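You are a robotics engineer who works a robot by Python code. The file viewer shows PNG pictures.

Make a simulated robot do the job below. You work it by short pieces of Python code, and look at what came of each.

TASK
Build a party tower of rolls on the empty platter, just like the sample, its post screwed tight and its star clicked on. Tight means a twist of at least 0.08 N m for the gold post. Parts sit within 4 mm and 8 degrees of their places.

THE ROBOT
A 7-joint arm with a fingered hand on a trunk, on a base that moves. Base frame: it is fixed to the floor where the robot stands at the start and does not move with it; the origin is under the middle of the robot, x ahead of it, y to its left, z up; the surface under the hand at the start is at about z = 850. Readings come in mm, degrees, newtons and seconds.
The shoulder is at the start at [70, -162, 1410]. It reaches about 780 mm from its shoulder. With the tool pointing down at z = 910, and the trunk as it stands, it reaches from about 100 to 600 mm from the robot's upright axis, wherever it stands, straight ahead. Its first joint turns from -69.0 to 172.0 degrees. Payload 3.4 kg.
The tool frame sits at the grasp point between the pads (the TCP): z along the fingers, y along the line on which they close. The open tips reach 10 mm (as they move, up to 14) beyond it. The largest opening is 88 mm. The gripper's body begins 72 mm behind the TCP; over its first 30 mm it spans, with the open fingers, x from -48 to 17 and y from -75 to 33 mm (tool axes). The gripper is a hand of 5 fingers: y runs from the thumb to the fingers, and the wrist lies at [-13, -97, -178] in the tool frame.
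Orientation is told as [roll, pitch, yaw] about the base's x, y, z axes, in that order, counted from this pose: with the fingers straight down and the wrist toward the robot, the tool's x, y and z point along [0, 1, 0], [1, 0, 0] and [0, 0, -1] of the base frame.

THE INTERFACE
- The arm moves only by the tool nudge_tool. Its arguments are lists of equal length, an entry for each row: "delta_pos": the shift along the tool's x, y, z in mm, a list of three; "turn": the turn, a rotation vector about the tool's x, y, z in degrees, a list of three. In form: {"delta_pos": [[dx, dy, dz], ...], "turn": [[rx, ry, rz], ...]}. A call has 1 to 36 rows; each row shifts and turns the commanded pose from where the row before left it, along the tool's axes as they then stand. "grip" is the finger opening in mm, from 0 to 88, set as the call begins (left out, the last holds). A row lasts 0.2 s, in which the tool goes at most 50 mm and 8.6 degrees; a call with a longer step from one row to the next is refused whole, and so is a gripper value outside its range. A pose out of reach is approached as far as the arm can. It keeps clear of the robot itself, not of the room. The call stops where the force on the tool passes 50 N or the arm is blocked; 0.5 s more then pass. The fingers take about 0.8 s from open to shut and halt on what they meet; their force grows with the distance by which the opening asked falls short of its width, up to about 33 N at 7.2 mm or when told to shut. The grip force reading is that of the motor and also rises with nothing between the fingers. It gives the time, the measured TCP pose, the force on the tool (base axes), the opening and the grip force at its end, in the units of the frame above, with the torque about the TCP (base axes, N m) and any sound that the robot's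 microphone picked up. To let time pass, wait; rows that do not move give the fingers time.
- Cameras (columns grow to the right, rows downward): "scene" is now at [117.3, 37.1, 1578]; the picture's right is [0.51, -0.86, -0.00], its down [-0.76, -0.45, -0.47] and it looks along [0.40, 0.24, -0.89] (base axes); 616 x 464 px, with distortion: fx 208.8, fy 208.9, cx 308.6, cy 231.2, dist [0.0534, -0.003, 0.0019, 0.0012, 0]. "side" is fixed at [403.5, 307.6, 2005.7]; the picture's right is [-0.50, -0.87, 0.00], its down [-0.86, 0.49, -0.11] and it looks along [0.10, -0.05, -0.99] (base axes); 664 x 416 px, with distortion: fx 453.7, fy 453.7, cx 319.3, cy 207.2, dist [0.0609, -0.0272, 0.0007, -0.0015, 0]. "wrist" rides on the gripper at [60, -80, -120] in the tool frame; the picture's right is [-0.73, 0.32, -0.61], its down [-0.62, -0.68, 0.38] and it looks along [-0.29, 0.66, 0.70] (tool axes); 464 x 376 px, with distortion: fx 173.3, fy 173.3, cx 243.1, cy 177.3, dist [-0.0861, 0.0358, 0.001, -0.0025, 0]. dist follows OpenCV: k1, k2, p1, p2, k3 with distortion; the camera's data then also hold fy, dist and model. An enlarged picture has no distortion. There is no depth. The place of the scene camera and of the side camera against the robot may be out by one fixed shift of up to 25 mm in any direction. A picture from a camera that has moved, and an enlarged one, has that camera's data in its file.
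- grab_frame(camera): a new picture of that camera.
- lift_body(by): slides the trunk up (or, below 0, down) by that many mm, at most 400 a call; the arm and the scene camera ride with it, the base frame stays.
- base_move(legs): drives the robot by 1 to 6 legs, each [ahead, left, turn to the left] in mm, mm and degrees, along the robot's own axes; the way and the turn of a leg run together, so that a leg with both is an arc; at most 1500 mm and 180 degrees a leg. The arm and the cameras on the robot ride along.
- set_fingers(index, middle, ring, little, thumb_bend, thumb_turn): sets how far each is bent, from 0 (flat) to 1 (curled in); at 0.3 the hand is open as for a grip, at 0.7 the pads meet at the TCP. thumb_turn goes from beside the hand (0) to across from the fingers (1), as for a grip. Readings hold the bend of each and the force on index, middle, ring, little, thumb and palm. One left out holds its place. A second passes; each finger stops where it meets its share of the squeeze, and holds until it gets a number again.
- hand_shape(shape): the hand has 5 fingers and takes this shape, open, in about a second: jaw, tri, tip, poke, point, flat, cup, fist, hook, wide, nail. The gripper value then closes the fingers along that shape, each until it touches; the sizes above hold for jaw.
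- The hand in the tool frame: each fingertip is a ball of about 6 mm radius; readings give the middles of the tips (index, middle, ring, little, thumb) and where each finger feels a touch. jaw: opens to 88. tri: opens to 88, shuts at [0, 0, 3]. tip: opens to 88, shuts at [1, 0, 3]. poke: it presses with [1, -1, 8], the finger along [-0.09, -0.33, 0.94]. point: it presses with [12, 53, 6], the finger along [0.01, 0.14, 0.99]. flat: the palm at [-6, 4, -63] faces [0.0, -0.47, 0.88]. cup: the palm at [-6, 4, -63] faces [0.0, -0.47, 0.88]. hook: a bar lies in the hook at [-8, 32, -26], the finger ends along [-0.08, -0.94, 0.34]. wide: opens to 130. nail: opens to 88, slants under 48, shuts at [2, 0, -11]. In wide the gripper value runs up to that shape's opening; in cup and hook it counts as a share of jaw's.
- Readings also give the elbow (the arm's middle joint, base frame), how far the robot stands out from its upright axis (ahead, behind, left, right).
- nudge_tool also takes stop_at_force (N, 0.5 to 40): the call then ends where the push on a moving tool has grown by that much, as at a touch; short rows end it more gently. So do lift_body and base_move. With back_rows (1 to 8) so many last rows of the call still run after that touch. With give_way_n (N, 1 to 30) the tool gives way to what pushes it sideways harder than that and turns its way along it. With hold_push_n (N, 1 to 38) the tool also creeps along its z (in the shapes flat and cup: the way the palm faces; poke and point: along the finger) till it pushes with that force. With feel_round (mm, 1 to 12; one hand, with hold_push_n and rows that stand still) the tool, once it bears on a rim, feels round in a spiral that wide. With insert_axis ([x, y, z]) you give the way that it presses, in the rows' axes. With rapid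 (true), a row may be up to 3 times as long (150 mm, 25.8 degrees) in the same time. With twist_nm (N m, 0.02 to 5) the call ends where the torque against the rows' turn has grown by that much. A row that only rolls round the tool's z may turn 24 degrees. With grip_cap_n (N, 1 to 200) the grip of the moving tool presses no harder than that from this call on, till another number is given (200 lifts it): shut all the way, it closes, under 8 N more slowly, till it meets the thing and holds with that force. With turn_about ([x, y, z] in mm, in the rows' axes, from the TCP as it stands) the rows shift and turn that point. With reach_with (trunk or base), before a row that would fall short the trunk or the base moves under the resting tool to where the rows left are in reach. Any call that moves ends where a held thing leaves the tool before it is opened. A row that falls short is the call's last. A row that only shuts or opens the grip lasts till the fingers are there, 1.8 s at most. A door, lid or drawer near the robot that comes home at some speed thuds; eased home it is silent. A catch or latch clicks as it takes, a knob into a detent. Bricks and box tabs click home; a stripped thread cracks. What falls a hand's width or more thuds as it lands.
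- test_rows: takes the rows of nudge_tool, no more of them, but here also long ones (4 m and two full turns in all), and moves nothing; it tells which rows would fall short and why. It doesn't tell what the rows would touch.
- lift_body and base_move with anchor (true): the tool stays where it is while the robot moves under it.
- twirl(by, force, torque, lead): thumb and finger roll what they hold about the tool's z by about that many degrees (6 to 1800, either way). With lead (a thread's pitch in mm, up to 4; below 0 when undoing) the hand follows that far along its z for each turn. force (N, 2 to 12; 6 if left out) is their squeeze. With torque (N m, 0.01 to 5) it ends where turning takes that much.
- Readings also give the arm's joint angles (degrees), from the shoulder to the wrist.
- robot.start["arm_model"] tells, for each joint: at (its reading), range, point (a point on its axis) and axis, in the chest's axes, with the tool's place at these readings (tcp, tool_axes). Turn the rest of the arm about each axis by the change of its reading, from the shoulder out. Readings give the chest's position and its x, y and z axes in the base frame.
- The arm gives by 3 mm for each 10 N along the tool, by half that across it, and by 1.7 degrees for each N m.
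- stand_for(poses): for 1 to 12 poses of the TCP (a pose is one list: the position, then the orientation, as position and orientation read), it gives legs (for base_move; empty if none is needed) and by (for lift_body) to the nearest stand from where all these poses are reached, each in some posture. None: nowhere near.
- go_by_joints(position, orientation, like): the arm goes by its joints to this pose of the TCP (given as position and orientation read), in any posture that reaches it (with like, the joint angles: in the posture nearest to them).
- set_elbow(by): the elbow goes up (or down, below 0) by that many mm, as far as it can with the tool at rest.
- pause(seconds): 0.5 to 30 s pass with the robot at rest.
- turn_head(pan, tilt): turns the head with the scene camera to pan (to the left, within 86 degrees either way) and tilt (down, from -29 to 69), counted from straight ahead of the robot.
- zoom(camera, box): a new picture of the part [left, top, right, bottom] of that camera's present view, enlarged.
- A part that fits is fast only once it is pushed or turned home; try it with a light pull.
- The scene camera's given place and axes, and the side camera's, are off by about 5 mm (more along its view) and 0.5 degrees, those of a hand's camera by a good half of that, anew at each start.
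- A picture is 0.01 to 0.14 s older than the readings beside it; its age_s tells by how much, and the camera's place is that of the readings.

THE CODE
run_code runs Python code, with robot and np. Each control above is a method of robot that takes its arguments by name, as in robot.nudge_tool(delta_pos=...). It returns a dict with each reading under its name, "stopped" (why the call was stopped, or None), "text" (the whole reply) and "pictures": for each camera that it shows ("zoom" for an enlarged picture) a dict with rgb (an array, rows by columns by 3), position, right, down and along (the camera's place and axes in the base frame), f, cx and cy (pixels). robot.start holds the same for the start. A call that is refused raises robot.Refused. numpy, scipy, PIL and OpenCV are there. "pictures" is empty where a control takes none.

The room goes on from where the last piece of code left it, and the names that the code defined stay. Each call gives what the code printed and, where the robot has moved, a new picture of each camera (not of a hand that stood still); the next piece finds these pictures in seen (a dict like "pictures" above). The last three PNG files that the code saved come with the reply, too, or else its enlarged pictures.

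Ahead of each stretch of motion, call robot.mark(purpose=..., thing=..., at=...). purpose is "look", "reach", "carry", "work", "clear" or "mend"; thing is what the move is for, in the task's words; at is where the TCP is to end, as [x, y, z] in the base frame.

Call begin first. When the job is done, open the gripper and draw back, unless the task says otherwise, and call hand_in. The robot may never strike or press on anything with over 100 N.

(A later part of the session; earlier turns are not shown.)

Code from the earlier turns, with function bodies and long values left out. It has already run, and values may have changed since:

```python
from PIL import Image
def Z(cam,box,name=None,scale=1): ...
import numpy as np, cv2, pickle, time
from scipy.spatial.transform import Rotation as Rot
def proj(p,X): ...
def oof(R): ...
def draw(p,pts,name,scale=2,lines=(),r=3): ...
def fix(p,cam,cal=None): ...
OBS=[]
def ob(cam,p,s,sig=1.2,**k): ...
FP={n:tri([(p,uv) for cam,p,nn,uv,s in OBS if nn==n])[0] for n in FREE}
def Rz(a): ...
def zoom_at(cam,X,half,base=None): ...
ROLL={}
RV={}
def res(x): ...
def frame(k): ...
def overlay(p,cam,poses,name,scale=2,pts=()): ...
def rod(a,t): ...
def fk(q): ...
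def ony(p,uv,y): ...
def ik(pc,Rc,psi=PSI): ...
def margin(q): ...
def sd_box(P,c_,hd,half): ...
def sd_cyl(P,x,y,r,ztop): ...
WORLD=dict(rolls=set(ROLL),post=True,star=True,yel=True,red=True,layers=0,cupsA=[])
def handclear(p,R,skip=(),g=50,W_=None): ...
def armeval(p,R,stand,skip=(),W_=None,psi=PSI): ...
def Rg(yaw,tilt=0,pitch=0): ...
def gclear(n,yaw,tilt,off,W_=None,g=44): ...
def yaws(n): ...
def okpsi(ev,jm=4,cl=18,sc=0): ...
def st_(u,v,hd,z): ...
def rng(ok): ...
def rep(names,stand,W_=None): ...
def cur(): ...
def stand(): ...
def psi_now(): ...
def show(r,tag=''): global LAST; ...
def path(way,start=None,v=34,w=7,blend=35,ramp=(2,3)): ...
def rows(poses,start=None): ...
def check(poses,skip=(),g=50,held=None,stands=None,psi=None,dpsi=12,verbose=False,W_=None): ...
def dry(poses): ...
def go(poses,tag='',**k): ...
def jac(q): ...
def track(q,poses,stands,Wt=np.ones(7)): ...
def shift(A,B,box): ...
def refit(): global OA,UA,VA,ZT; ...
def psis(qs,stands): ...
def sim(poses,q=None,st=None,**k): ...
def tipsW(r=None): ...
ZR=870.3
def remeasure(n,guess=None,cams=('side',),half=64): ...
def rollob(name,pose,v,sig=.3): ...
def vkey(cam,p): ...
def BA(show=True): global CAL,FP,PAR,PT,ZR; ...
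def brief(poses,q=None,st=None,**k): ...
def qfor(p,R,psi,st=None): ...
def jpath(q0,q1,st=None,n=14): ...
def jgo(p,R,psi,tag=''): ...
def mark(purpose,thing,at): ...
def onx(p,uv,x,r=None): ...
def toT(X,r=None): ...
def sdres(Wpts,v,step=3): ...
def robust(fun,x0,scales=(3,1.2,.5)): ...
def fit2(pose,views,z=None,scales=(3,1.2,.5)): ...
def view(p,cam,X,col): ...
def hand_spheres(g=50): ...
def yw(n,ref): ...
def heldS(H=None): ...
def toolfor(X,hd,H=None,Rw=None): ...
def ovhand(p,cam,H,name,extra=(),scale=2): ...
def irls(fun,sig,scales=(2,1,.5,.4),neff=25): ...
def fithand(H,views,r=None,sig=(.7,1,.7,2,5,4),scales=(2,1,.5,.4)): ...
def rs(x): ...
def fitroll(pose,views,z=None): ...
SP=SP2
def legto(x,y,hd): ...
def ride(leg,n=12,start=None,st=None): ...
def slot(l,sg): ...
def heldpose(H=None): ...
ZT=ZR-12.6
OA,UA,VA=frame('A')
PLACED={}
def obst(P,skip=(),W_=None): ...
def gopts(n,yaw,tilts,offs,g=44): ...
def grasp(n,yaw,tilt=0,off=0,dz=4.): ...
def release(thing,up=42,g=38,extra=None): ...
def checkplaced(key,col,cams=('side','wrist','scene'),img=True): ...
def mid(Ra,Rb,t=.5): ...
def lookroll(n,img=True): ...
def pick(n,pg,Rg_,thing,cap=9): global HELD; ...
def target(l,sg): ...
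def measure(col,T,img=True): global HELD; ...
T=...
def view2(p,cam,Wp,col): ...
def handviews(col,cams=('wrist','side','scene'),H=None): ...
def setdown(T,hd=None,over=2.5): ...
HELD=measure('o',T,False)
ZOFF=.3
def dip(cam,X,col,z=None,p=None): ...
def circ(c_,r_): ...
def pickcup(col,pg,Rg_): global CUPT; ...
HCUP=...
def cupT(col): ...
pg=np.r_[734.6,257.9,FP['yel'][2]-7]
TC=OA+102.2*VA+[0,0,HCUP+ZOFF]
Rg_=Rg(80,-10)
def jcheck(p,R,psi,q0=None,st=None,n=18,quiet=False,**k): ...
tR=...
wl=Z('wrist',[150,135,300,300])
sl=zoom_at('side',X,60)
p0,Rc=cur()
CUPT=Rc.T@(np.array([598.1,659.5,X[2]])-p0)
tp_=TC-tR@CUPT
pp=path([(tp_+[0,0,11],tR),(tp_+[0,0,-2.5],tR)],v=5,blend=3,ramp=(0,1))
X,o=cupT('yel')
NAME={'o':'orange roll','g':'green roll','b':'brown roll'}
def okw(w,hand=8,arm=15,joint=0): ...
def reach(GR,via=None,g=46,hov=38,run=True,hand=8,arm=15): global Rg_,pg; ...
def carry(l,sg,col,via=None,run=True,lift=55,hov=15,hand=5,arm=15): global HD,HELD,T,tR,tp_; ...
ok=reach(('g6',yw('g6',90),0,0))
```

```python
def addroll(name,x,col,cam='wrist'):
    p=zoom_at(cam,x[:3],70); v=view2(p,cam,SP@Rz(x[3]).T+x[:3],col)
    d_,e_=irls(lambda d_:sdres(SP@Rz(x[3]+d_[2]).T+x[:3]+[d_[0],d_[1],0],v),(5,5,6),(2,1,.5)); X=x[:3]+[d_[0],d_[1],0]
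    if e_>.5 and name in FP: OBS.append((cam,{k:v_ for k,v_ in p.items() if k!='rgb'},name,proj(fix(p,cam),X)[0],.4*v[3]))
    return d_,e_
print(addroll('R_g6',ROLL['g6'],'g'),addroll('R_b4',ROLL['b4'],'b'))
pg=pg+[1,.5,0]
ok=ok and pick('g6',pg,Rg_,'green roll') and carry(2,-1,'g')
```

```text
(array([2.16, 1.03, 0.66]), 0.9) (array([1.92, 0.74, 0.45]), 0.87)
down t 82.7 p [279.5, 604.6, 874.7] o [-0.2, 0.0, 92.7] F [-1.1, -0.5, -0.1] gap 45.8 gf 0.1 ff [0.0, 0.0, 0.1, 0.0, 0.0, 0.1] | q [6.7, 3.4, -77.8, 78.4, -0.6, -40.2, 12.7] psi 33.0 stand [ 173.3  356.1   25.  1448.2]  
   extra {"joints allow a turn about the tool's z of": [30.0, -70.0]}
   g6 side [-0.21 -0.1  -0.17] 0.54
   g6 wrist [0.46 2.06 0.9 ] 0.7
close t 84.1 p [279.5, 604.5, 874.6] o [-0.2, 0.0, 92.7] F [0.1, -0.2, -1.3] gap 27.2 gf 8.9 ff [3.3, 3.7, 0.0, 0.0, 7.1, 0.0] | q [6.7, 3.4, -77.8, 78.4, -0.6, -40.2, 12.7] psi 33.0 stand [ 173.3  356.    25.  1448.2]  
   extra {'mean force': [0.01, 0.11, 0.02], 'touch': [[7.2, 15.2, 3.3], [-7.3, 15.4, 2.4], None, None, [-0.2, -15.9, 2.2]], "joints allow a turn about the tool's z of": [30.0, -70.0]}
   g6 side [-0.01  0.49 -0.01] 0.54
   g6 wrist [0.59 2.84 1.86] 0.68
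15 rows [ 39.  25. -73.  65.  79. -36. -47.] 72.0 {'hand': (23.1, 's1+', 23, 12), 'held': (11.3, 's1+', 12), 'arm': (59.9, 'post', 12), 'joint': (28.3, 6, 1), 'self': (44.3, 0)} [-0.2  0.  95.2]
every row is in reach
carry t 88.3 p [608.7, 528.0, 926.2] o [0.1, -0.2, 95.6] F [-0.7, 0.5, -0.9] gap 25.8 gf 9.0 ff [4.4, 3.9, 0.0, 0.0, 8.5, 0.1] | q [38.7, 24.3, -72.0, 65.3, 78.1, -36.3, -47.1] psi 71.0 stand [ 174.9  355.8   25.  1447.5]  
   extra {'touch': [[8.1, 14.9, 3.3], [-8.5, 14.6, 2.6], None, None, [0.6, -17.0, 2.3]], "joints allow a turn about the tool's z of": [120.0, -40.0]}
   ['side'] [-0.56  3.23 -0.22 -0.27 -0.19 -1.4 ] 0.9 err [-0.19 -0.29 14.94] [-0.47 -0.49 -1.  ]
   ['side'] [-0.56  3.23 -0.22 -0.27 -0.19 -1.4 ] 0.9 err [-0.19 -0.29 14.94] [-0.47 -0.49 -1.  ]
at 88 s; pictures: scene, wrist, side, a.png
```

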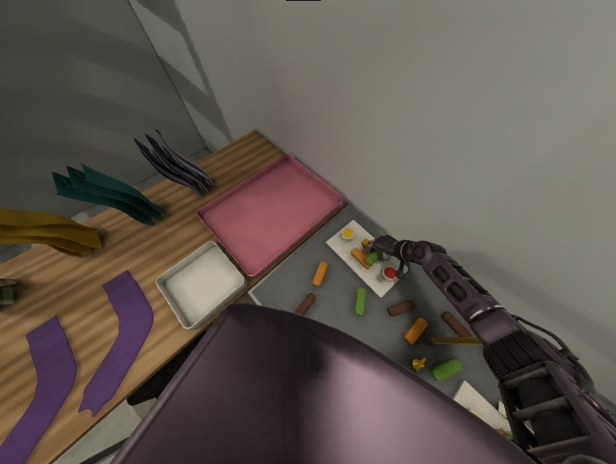

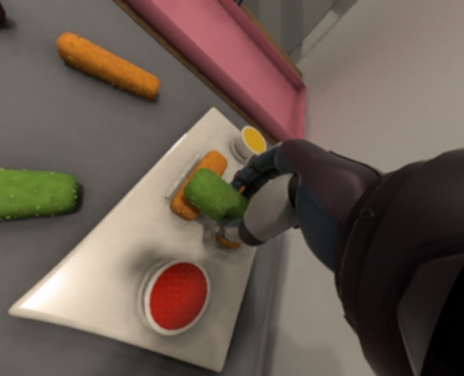

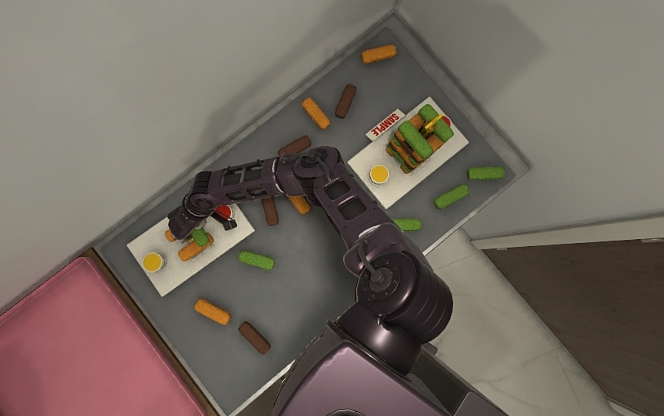

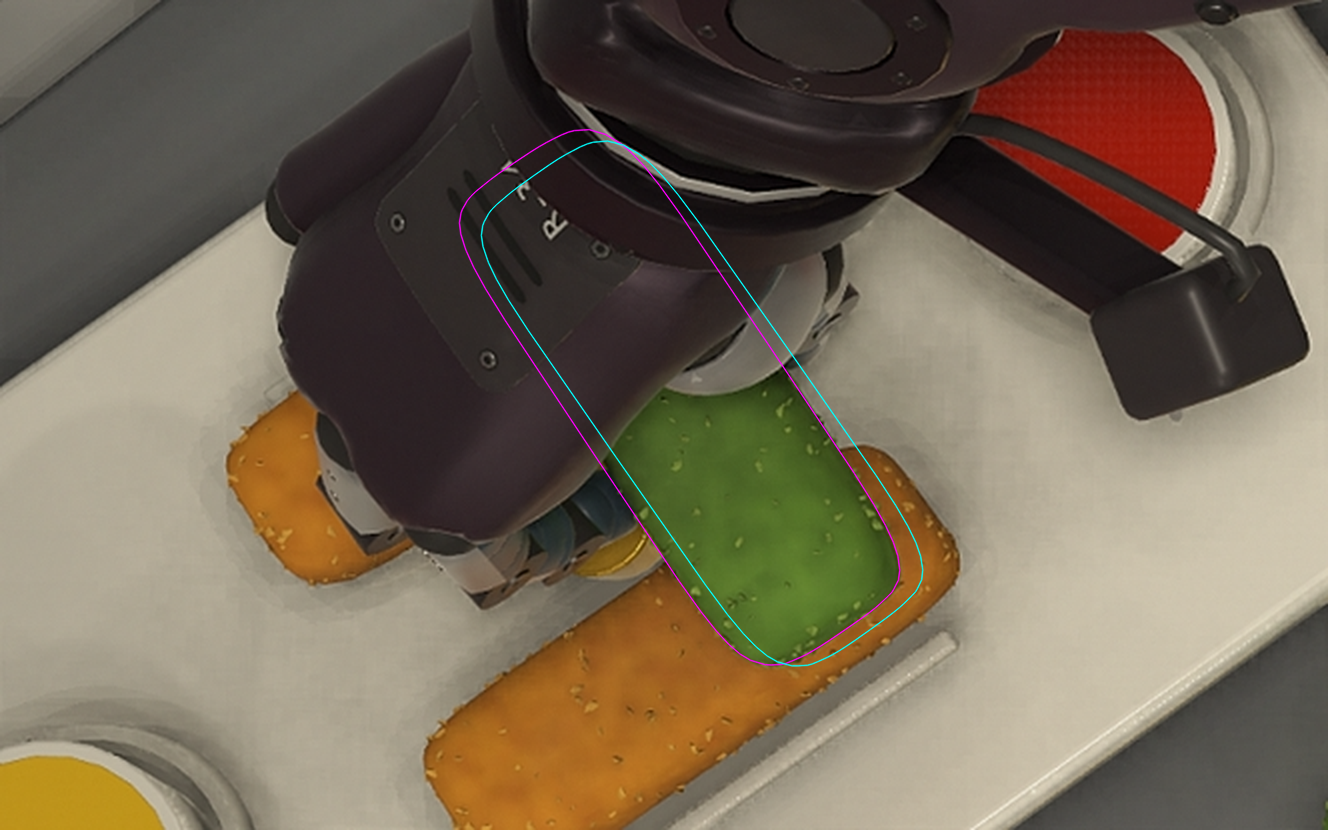

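```python
def handviews(col,cams=('wrist','side','scene'),H=None):
    p0,Rc=cur(); H=H or HELD; X=p0+Rc@H[0]; Wp=(SP@H[1].T+H[0])@Rc.T+p0; vs=[]
    for cam in cams:
        p=Z('wrist',[150,135,300,290]) if cam=='wrist' else zoom_at(cam,X,75)
        try:
            v=view2(p,cam,Wp,col)
            if len(v[2])/v[3]>35: vs.append(v)
        except Exception as ex: pass
    return vs
def fithand2(H,views):
    p,R=cur(); t0,Rr=H; piv=np.array([0,0,3.])
    def pose(x):
        D=Rr@Rot.from_rotvec(x[3:6],degrees=True).as_matrix()@Rr.T; return piv+D@(t0-piv)+Rr@x[:3],D@Rr
    def fun(x,det=False):
        t,Q=pose(x); W_=(SP@Q.T+t)@R.T+p; r=[sdres(W_+(x[6:9] if v[0]=='wrist' else x[9:12] if v[0]=='scene' else 0),v) for v in views]
        return r if det else np.concatenate(r)
    x,e_=irls(fun,(1.8,1.8,.8,2,4,3, 1.3,1.3,.8, .7,.7,.5),(3,1.5,.7,.4),25*len(views))
    return pose(x),x,[(v[0],round(float(np.mean(np.abs(r)<.6)),2)) for v,r in zip(views,fun(x,True))]
def measure(col,T,img=True):
    vs=handviews(col); H2,x,e_=fithand2(HELD,vs); X,an=heldpose(H2); an[2]=(an[2]-T[3]+90)%180-90
    print('  fit',x[:6],'wrist off',x[6:9],e_,'\n  err u,v,z',(X-T[:3])@np.c_[UA,VA,[0,0,1]],'angles',an)
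    if img:
        for v,nm_ in zip(vs,'abc'): ovhand(v[1],v[0],H2,nm_+'.png',[T],2 if v[0]=='wrist' else 1)
    return H2
HELD=measure('g',T)
```

```text
fit [-0.08  0.29 -0.07 -1.02  0.95 -0.83] wrist off [ 2.38 -0.21  0.12] [('wrist', 0.89), ('side', 0.91), ('scene', 0.71)] 
  err u,v,z [-0.12 -0.58 14.85] angles [-1.48  0.44 -1.84]
at 88 s; pictures: a.png, b.png, c.png
```

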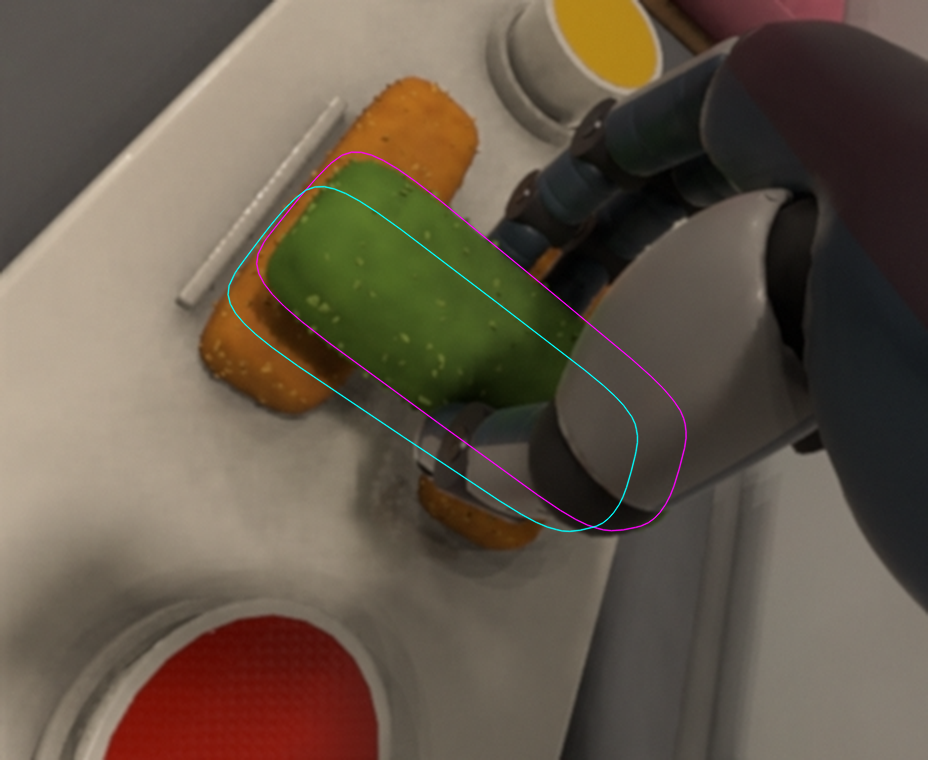

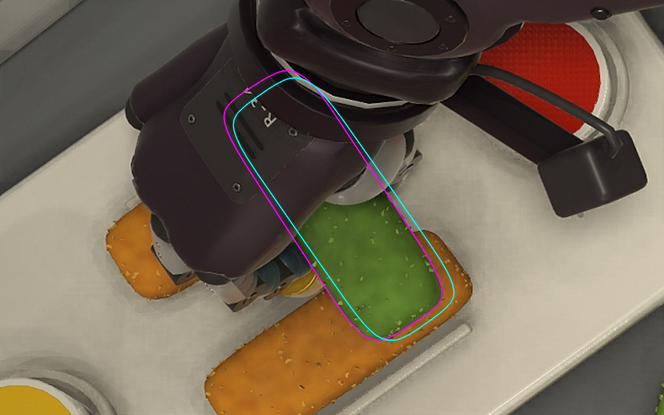

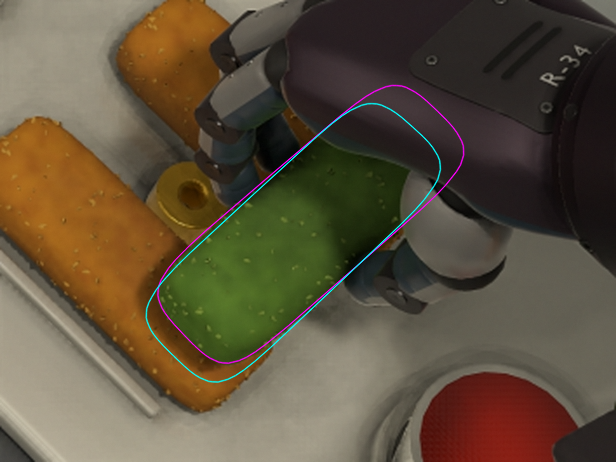

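```python
PA=[PT[k] for k in PT if k[0]=='A' and k not in('A_yel','A_red')]
wm=Z('wrist',[140,95,270,235]); overlay(wm,'wrist',[],'a.png',2,PA)
wn=Z('wrist',[0,270,70,345]); overlay(wn,'wrist',[],'b.png',2,PA)
wo=Z('wrist',[180,320,260,376]); overlay(wo,'wrist',[],'c.png',2,PA)
```

```text
at 88 s; pictures: a.png, b.png, c.png
```

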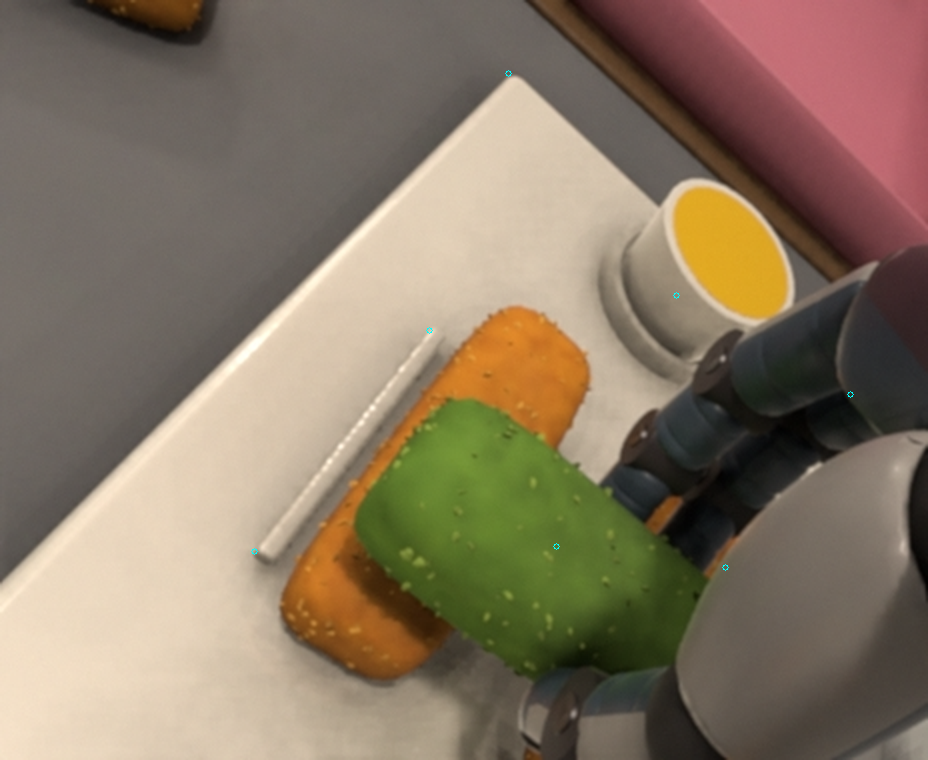

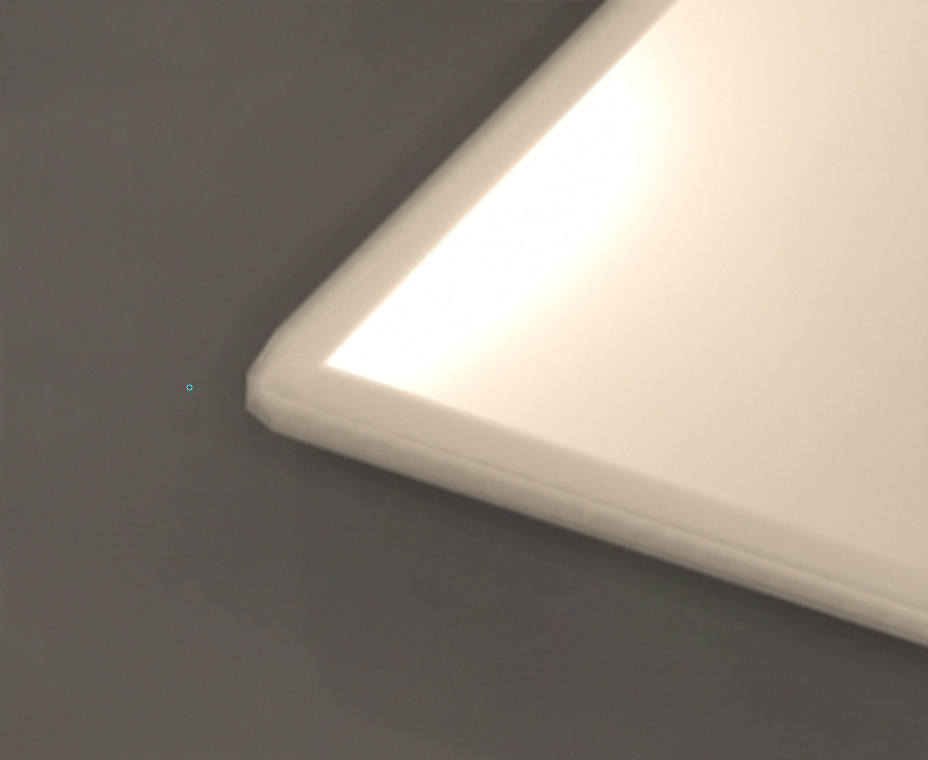

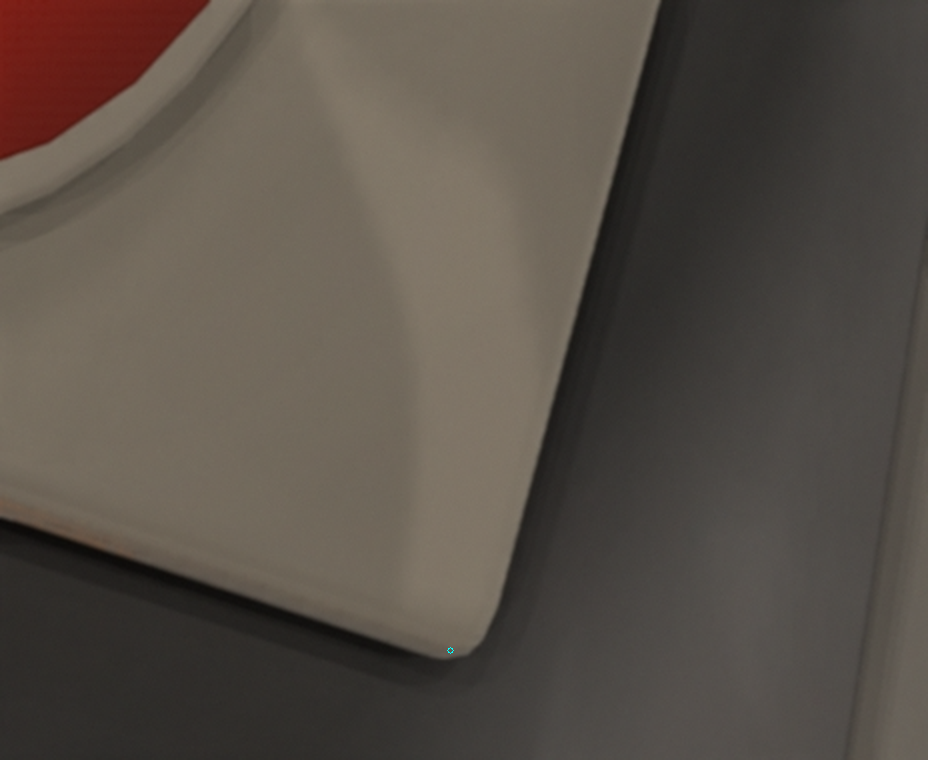

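```python
ob('wrist',wm,2,A_NL=(514,75),A_ribNL=(437,332),A_ribNR=(265,555)); ob('wrist',wn,2,sig=5,A_NR=(245,396)); ob('wrist',wo,2,sig=4,A_FR=(475,653))
OBS[:]=[(c_,p,n,uv,s*2 if n[0]=='T' and n[1]!='0' else s) for c_,p,n,uv,s in OBS]
def recal():
    global ZT,OA,UA,VA
    BA(); ZT=ZR-12.6; OA,UA,VA=frame('A')
    for n in WORLD['rolls']: ROLL[n],_=fitroll(ROLL[n],RV[n][:1],ZR)
    for k in PLACED: PLACED[k]=slot(int(k[1]),1 if k[2]=='+' else -1)
recal(); T=slot(2,-1); T[2]+=ZOFF; HELD=measure('g',T,False)
```

```text
{'side': array([-0.28, -0.21, -0.13, -0.94, -1.55, -6.45]), 'scene': array([ 0.08, -0.45,  0.03, -2.07,  0.48,  3.51]), 'wrist': array([ 0.29, -0.26, -0.06,  4.63,  2.05, -3.26]), 'shift': array([-4.95, -0.45,  8.18])}
Ax 607.6(0.5), Ay 555.5(0.5), Ah 6.1(0.1), Bx 523.0(0.5), By -33.0(0.4), Bh 8.8(0.1), z0 870.2(1.1), a 138.8(0.2), b 78.6(0.2), ring 102.2(0.2), hring 8.5(0.5), rib 49.5(0.2), ribl 34.5(0.1), hrib 4.7(0.4), hsock 15.8(0.5), hdip 32.5(0.9), px 580.6(0.6), py 230.8(0.4), pz 1097.5(1.3), psh 1084.8(1.3), phz 877.5(1.8), zdip 892.7(1.3), zr 871.8(1.0)
{'red': array([454.63, 531.5 , 892.64]), 'yel': array([734.85, 258.28, 892.68]), 'sign': array([619.99,  37.74, 863.61]), 'star': array([496.79, 218.1 , 913.75]), 'sR': array([ 526.94,  -55.4 , 1131.57]), 'sL': array([ 518.88,  -11.05, 1132.39]), 'sT': array([ 522.07,  -32.52, 1150.44]), 'signR': array([637.26, -70.96, 863.92]), 'signN': array([609.65, -75.43, 875.87])}
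{('scene', 117, 37, 1578): array([-0.01,  0.01,  0.  , -0.02,  0.02,  0.06]), ('scene', 122, 136, 1578): array([ 0.03, -0.03, -0.02,  0.09,  0.1 , -0.07]), ('scene', 123, 137, 1578): array([-0.01,  0.01,  0.01, -0.01, -0.08,  0.03]), ('scene', 213, 429, 1617): array([-0.01, -0.01,  0.01, -0.  , -0.04, -0.05]), ('scene', 254, 148, 1578): array([ 0.  ,  0.  ,  0.01, -0.02, -0.02,  0.04]), ('scene', 264, 440, 1616): array([ 0.01,  0.02, -0.01, -0.05,  0.03,  0.  ]), ('wrist', 225, 521, 1029): array([-0.01,  0.01, -0.  , -0.1 , -0.08,  0.02]), ('wrist', 407, -68, 1144): array([ 0.01, -0.03,  0.01,  0.34,  0.01,  0.01]), ('wrist', 496, -94, 1175): array([ 0.01,  0.02, -0.01, -0.08,  0.16, -0.01]), ('wrist', 508, 510, 1039): array([ 0.03,  0.01, -0.  ,  0.05,  0.16, -0.2 ]), ('wrist', 537, 511, 1253): array([-0.1 , -0.06,  0.  ,  0.41, -0.59,  0.2 ]), ('wrist', 559, 442, 1045): array([ 0.  ,  0.03, -0.01, -0.4 , -0.11, -0.12]), ('wrist', 628, -84, 1175): array([ 0.03, -0.02,  0.01,  0.15,  0.2 ,  0.03]), ('wrist', 629, -75, 1040): array([-0.02,  0.01, -0.02, -0.29, -0.37,  0.21]), ('wrist', 664, -55, 1042): array([ 0.04,  0.01,  0.02,  0.  ,  0.68, -0.15])}
scene B_red [-0.57 -2.46]
scene B_ribNR [-0.29  2.03]
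wrist B_yel [2.64 0.59]
wrist A_ringL [ 1.23 -1.31]
wrist A_ribNR [ 1.69 -0.26]
  fit [-0.79 -0.53  0.28 -0.38  0.05  0.02] wrist off [ 0.89 -0.6   0.22] [('wrist', 0.9), ('side', 0.91), ('scene', 0.71)] 
  err u,v,z [ 0.08 -0.4  14.08] angles [-1.86  0.49 -1.76]
at 88 s; pictures: 390_zoom.png, 392_zoom.png, 394_zoom.png
```

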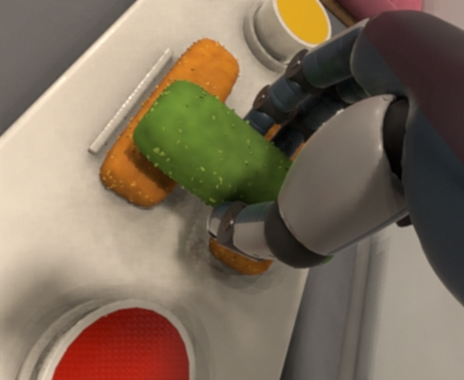

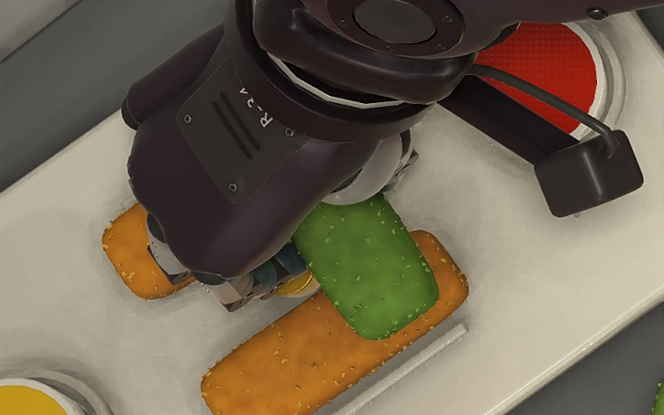

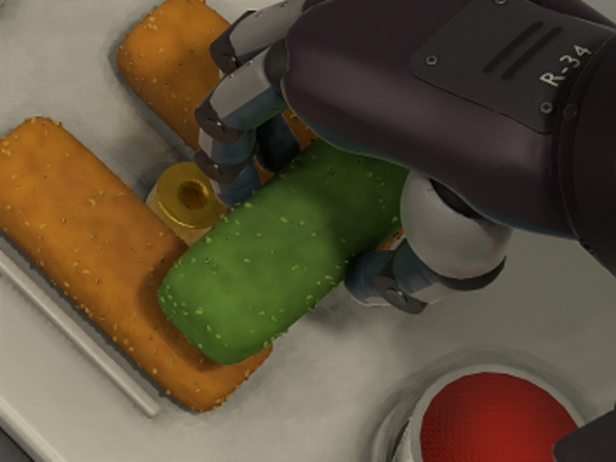

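```python
ZOFF=0.
def place(l,sg,col,tol=1.6,g=38,up=42):
    global T,HELD
    T=slot(l,sg); T[2]+=ZOFF; key='s%d%s'%(l,'+' if sg>0 else '-')
    r=setdown(T,T[3] if l%2==1 else T[3]+180,over=2.); HELD=measure(col,T,False); X,an=heldpose(); e_=X-T[:3]; da=(an[2]-T[3]+90)%180-90
    if np.linalg.norm(e_[:2])>tol or abs(da)>3 or e_[2]>2.2: print('not released'); return False
    release(NAME[col]+', layer %d'%l,up=up,g=g); PLACED[key]=slot(l,sg); checkplaced(key,col); return True
def checkplaced(key,col,cams=('side','wrist','scene'),img=True):
    T=PLACED[key]; vs=[]; Wp=SP@Rz(T[3]).T+T[:3]
    for cam in cams:
        try: p=zoom_at(cam,T[:3],75); v=view2(p,cam,Wp,col); vs.append(v)
        except Exception as ex: pass
    for v in vs:
        x,e_=irls(lambda x:sdres(SP@Rz(T[3]+x[3]).T+T[:3]+x[0]*UA+x[1]*VA+[0,0,x[2]],v),(3,3,.4,4)); print('  placed',key,v[0],x,e_,round(len(v[2])/v[3]))
    if img:
        for v,nm_ in zip(vs[:2],'ab'): overlay(v[1],v[0],list(PLACED.values()),nm_+'.png',1.5)
    return vs
ok=place(2,-1,'g')
```

```text
set t 89.8 p [610.6, 529.1, 912.8] o [0.6, 1.7, 97.0] F [-0.4, -0.1, -0.7] gap 25.4 gf 9.1 ff [4.2, 4.2, 0.0, 0.0, 8.6, 0.1] | q [39.1, 21.4, -72.1, 59.6, 80.1, -37.9, -51.9] psi 70.0 stand [ 174.8  355.8   25.  1447.5] STOP: stopped in row 4: the force on the tool changed by as much as was asked; the commanded pose now lies on the row's line, as far along as the tool got
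   extra {'touch': [[7.4, 13.3, 2.4], [-6.6, 14.7, 2.9], None, None, [0.1, -16.7, 3.0]], "joints allow a turn about the tool's z of": [110.0, -30.0], 'stopped in row 4': "the force on the tool changed by as much as was asked; the commanded pose now lies on the row's line, as far along as the tool got"}
  fit [ 1.15  0.12  0.5  -0.73  0.9   1.75] wrist off [1.07 1.14 0.69] [('wrist', 0.88), ('side', 0.91), ('scene', 0.75)] 
  err u,v,z [1.02 0.37 1.54] angles [-0.67  0.93  1.38]
release t 92.0 p [610.1, 528.0, 953.4] o [0.4, 1.8, 97.1] F [-0.7, 0.2, -0.4] gap 37.8 gf 0.0 ff [0.0, 0.0, 0.0, 0.0, 0.0, 0.1] | q [41.4, 26.5, -72.7, 71.7, 74.2, -41.3, -40.4] psi 73.0 stand [ 174.9  355.7   25.  1447.5]  
   extra {"joints allow a turn about the tool's z of": [110.0, -60.0]}
  placed s2- side [ 1.21  0.31 -0.01  1.31] 0.91 119
  placed s2- wrist [1.05 1.3  0.08 1.91] 0.89 148
  placed s2- scene [ 1.25 -0.1   0.    1.49] 0.97 183
at 92 s; pictures: scene, wrist, side, a.png, b.png
```

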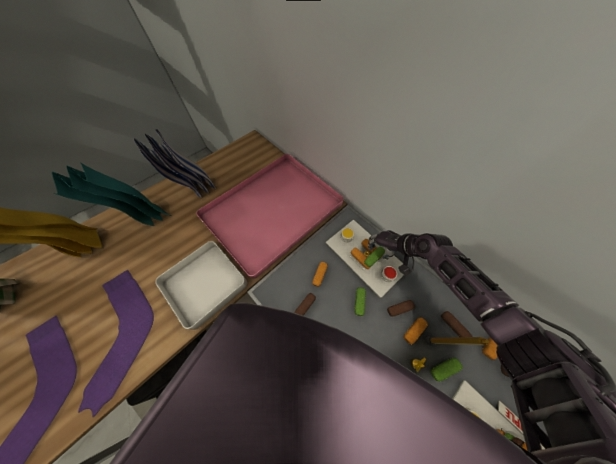

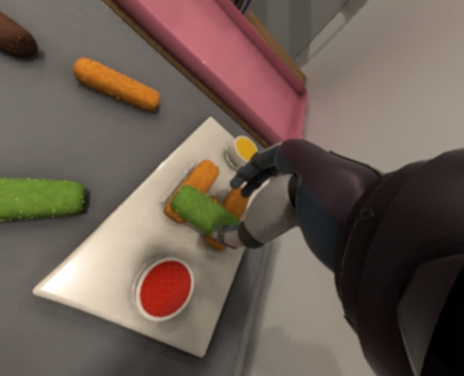

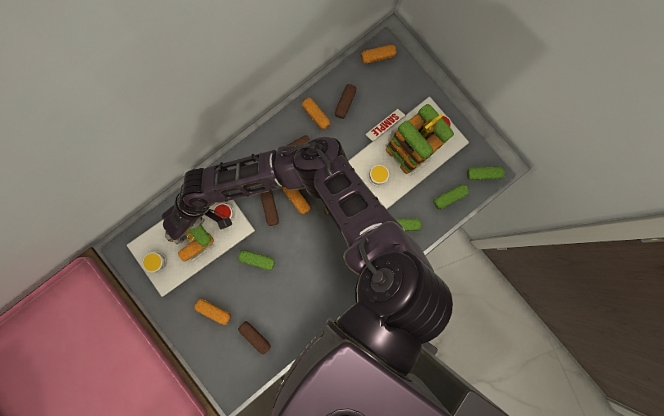

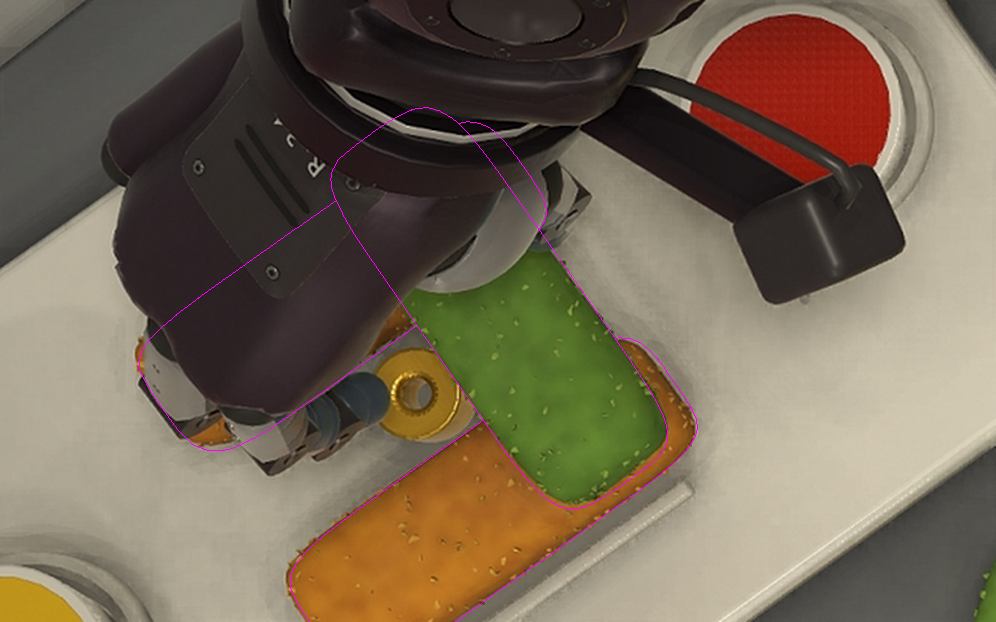

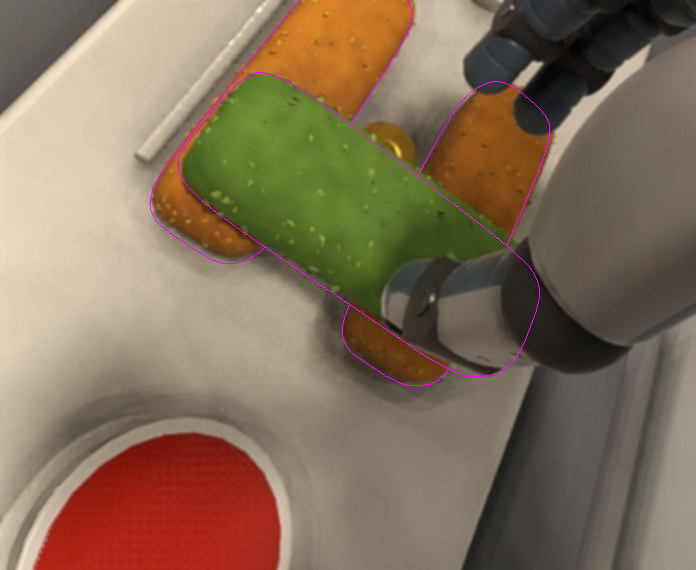

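```python
ok=reach(('g5',yw('g5',90),0,0)) and pick('g5',pg,Rg_,'green roll') and carry(2,1,'g')
```

```text
8 rows [ 33.  36. -81.  86.  83. -46. -75.] 80.0 {'hand': (24.6, 'g5', 19, 7), 'arm': (40.6, 'post', 7), 'joint': (33.6, 6, 4), 'self': (77.8, 0)}
[ 30.  31. -80.  76.  87. -44. -84.] 80.0 {'hand': (37.6, 'platter', 26, 3), 'arm': (32.0, 'post', 3), 'joint': (35.1, 6, 0), 'self': (83.6, 3)}
every row is in reach
hover t 94.0 p [476.7, 439.3, 913.5] o [0.1, 0.2, 134.0] F [0.2, 0.7, -0.4] gap 44.4 gf 0.0 ff [0.1, 0.0, 0.0, 0.1, 0.0, 0.0] | q [32.9, 36.1, -81.1, 87.0, 83.1, -46.0, -74.4] psi 81.0 stand [ 174.5  355.6   25.  1447.2]  
   extra {"joints allow a turn about the tool's z of": [120.0, -180.0]}
   g5 side [ 0.1   0.12 -0.05] 0.76
   g5 wrist [0.81 0.94 0.28] 0.77
down t 96.0 p [475.6, 442.9, 877.4] o [0.3, -0.5, 134.0] F [0.2, -0.8, 0.8] gap 44.4 gf 0.1 ff [0.0, 0.1, 0.0, 0.1, 0.0, 0.0] | q [30.1, 31.2, -79.9, 76.0, 87.3, -44.7, -83.9] psi 79.0 stand [ 174.4  355.6   25.  1447.2]  
   extra {"joints allow a turn about the tool's z of": [100.0, -170.0]}
   g5 side [ 0.27 -0.11 -0.7 ] 0.75
   g5 wrist [0.45 1.29 0.49] 0.67
close t 97.6 p [475.8, 442.7, 877.2] o [0.3, -0.4, 134.0] F [-0.7, -0.3, -0.5] gap 26.2 gf 8.4 ff [4.9, 4.0, 0.0, 0.0, 8.6, 0.0] | q [30.1, 31.2, -79.9, 75.9, 87.3, -44.7, -83.9] psi 79.0 stand [ 174.4  355.5   25.  1447.2]  
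   extra {'mean force': [-0.06, 0.14, -0.01], 'touch': [[6.7, 15.0, 2.8], [-7.9, 14.8, 3.0], None, None, [-0.2, -16.1, 1.3]], "joints allow a turn about the tool's z of": [100.0, -170.0]}
   g5 side [-0.46  0.88  0.89] 0.73
   g5 wrist [-0.31  2.32  1.9 ] 0.58
11 rows [ 41.  15. -71.  56.  76. -37. -46.] 66.0 {'hand': (17.0, 's2-', 27, 8), 'held': (11.0, 's1+', 8), 'arm': (48.0, 'post', 0), 'joint': (34.5, 6, 0), 'self': (55.0, 8)} [ 0.3  -0.4  94.66]
every row is in reach
carry t 100.3 p [603.3, 584.5, 928.5] o [0.1, -0.6, 94.9] F [0.2, -0.5, 0.5] gap 26.0 gf 9.1 ff [4.8, 3.8, 0.0, 0.0, 8.8, 0.0] | q [40.6, 14.7, -70.6, 56.7, 75.0, -37.1, -45.5] psi 65.0 stand [ 174.9  356.3   25.  1447.7]  
   extra {'touch': [[7.1, 15.1, 2.9], [-7.9, 14.7, 2.6], None, None, [0.4, -15.7, 2.3]], "joints allow a turn about the tool's z of": [100.0, -30.0]}
  fit [-1.72  0.79  0.12 -0.65 -0.02 -1.25] wrist off [0.82 0.02 0.19] [('wrist', 0.88), ('side', 0.91), ('scene', 0.76)] 
  err u,v,z [ 0.56 -0.82 15.28] angles [-0.85  0.17 -1.01]
at 100 s; pictures: scene, wrist, side, a.png, b.png, c.png
```

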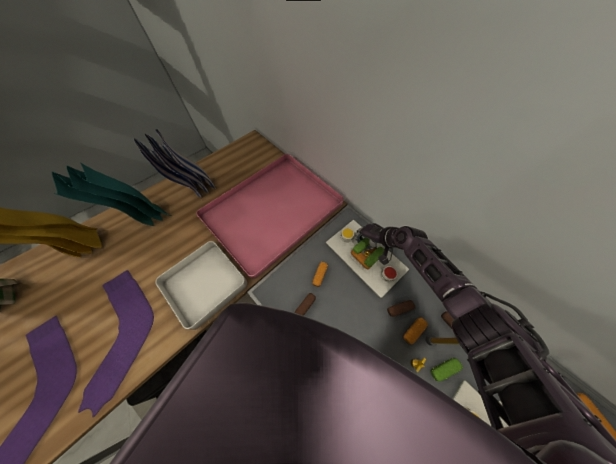

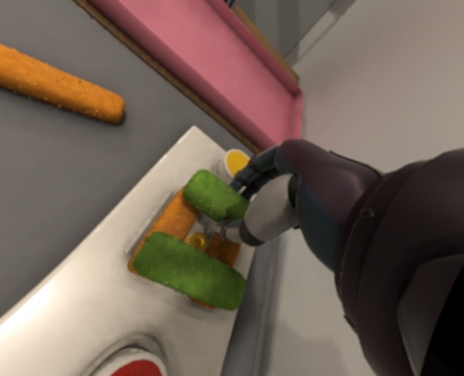

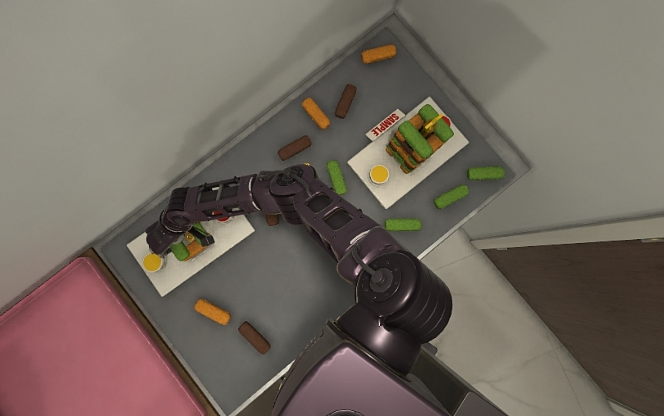

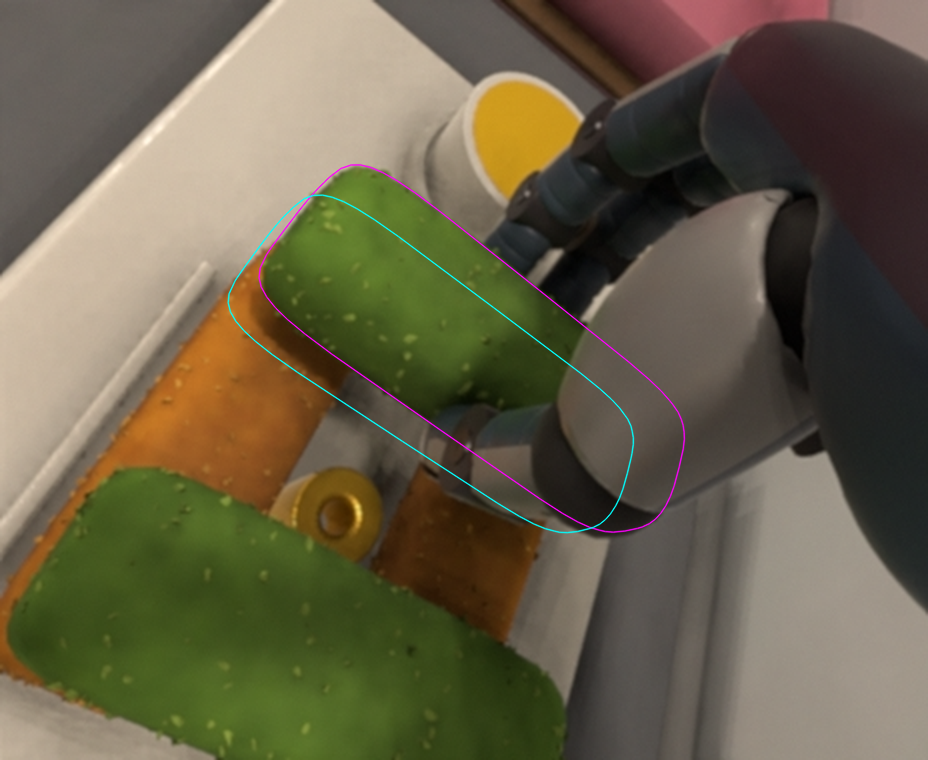

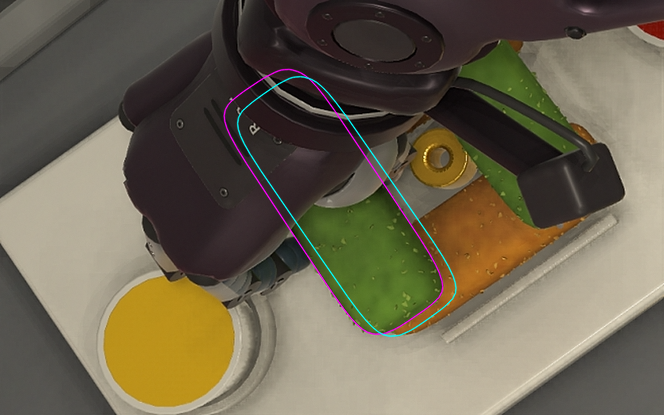

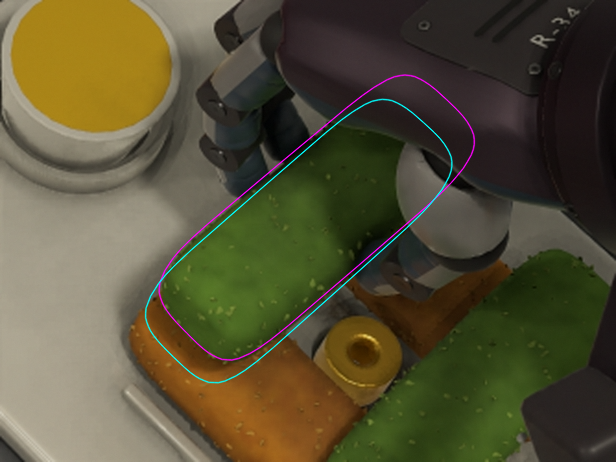

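```python
def halve():
    global HELD
    p0,Rc=cur(); t,Q=HELD; Rw=Rc@Q; a_=Rot.from_matrix(Rw).as_euler('xyz',degrees=True); da=(a_[2]-T[3]+90)%180-90
    sh=lambda v:np.sign(v)*max(abs(v)*.4,abs(v)-1.2)
    HELD=(t,Rc.T@Rot.from_euler('xyz',[sh(a_[0]),sh(a_[1]),a_[2]-da+sh(da)],degrees=True).as_matrix())
halve(); ok=place(2,1,'g')
print(yw('b4',90)); gopts('b4',yw('b4',90),(-10,0,10,20),(0,),46)
print(yw('b1',0)); gopts('b1',yw('b1',0),(-10,0,10,20),(-10,0,10),46)
print(yw('b3',90)); gopts('b3',yw('b3',90),(-30,-25,-20,-15),(0,8),46)
```

```text
set t 101.9 p [603.3, 587.2, 913.9] o [-0.2, -0.1, 95.5] F [-0.4, -0.9, 0.2] gap 26.0 gf 8.4 ff [5.2, 3.9, 0.1, 0.1, 9.0, 0.1] | q [39.9, 12.1, -69.9, 51.1, 77.4, -36.3, -51.2] psi 66.0 stand [ 174.8  356.3   25.  1447.6] STOP: stopped in row 4: the force on the tool changed by as much as was asked; the commanded pose now lies on the row's line, as far along as the tool got
   extra {'touch': [[6.6, 15.3, 2.8], [-8.0, 15.2, 3.5], None, None, [0.2, -16.3, 1.4]], "joints allow a turn about the tool's z of": [10.0, -20.0], 'stopped in row 4': "the force on the tool changed by as much as was asked; the commanded pose now lies on the row's line, as far along as the tool got"}
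  fit [ 0.65  1.45 -0.1  -0.61  0.49 -1.07] wrist off [0.76 1.21 0.14] [('wrist', 0.91), ('side', 0.93), ('scene', 0.76)] 
  err u,v,z [0.25 0.37 0.6 ] angles [-0.46  0.85 -0.88]
release t 104.2 p [603.6, 586.3, 956.2] o [-0.1, -0.2, 95.3] F [-0.5, 0.8, 0.4] gap 38.1 gf 0.0 ff [0.0, 0.1, 0.1, 0.1, 0.0, 0.1] | q [42.0, 17.8, -71.0, 65.0, 70.0, -40.3, -37.3] psi 66.0 stand [ 174.8  356.2   25.  1447.7]  
   extra {"joints allow a turn about the tool's z of": [100.0, -40.0]}
  placed s2+ side [ 0.28  0.19 -0.01 -0.7 ] 0.91 122
  placed s2+ wrist [ 1.95  1.78  0.14 -0.21] 0.89 149
  placed s2+ scene [ 0.38 -0.17 -0.02 -0.13] 0.86 185
106.23586942179398
  off 0 [(-10, np.float64(30.5), 'own', 0), (0, np.float64(27.0), 'own', 0), (10, np.float64(22.2), 'own', 0), (20, np.float64(16.3), 'own', 0)]
37.107467655874544
  off -10 [(-10, 25.7, 'sample', 0), (0, np.float64(27.0), 'own', 0), (10, np.float64(22.2), 'own', 0), (20, np.float64(17.1), 'own', 0)]
  off 0 [(-10, 20.9, 'sample', 0), (0, np.float64(27.0), 'own', 0), (10, np.float64(22.2), 'own', 0), (20, np.float64(16.3), 'own', 0)]
  off 10 [(-10, 16.2, 'sample', 0), (0, np.float64(27.0), 'own', 0), (10, np.float64(22.2), 'own', 0), (20, np.float64(16.3), 'own', 0)]
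73.9293399865526
  off 0 [(-30, 17.0, 'o5', 26), (-25, 16.8, 'o5', 26), (-20, 16.5, 'o5', 26), (-15, 16.2, 'o5', 26)]
  off 8 [(-30, 19.7, 'platter', 18), (-25, 19.8, 'o5', 26), (-20, 19.5, 'o5', 26), (-15, 19.2, 'o5', 26)]
at 104 s; pictures: scene, wrist, side, a.png, b.png
```

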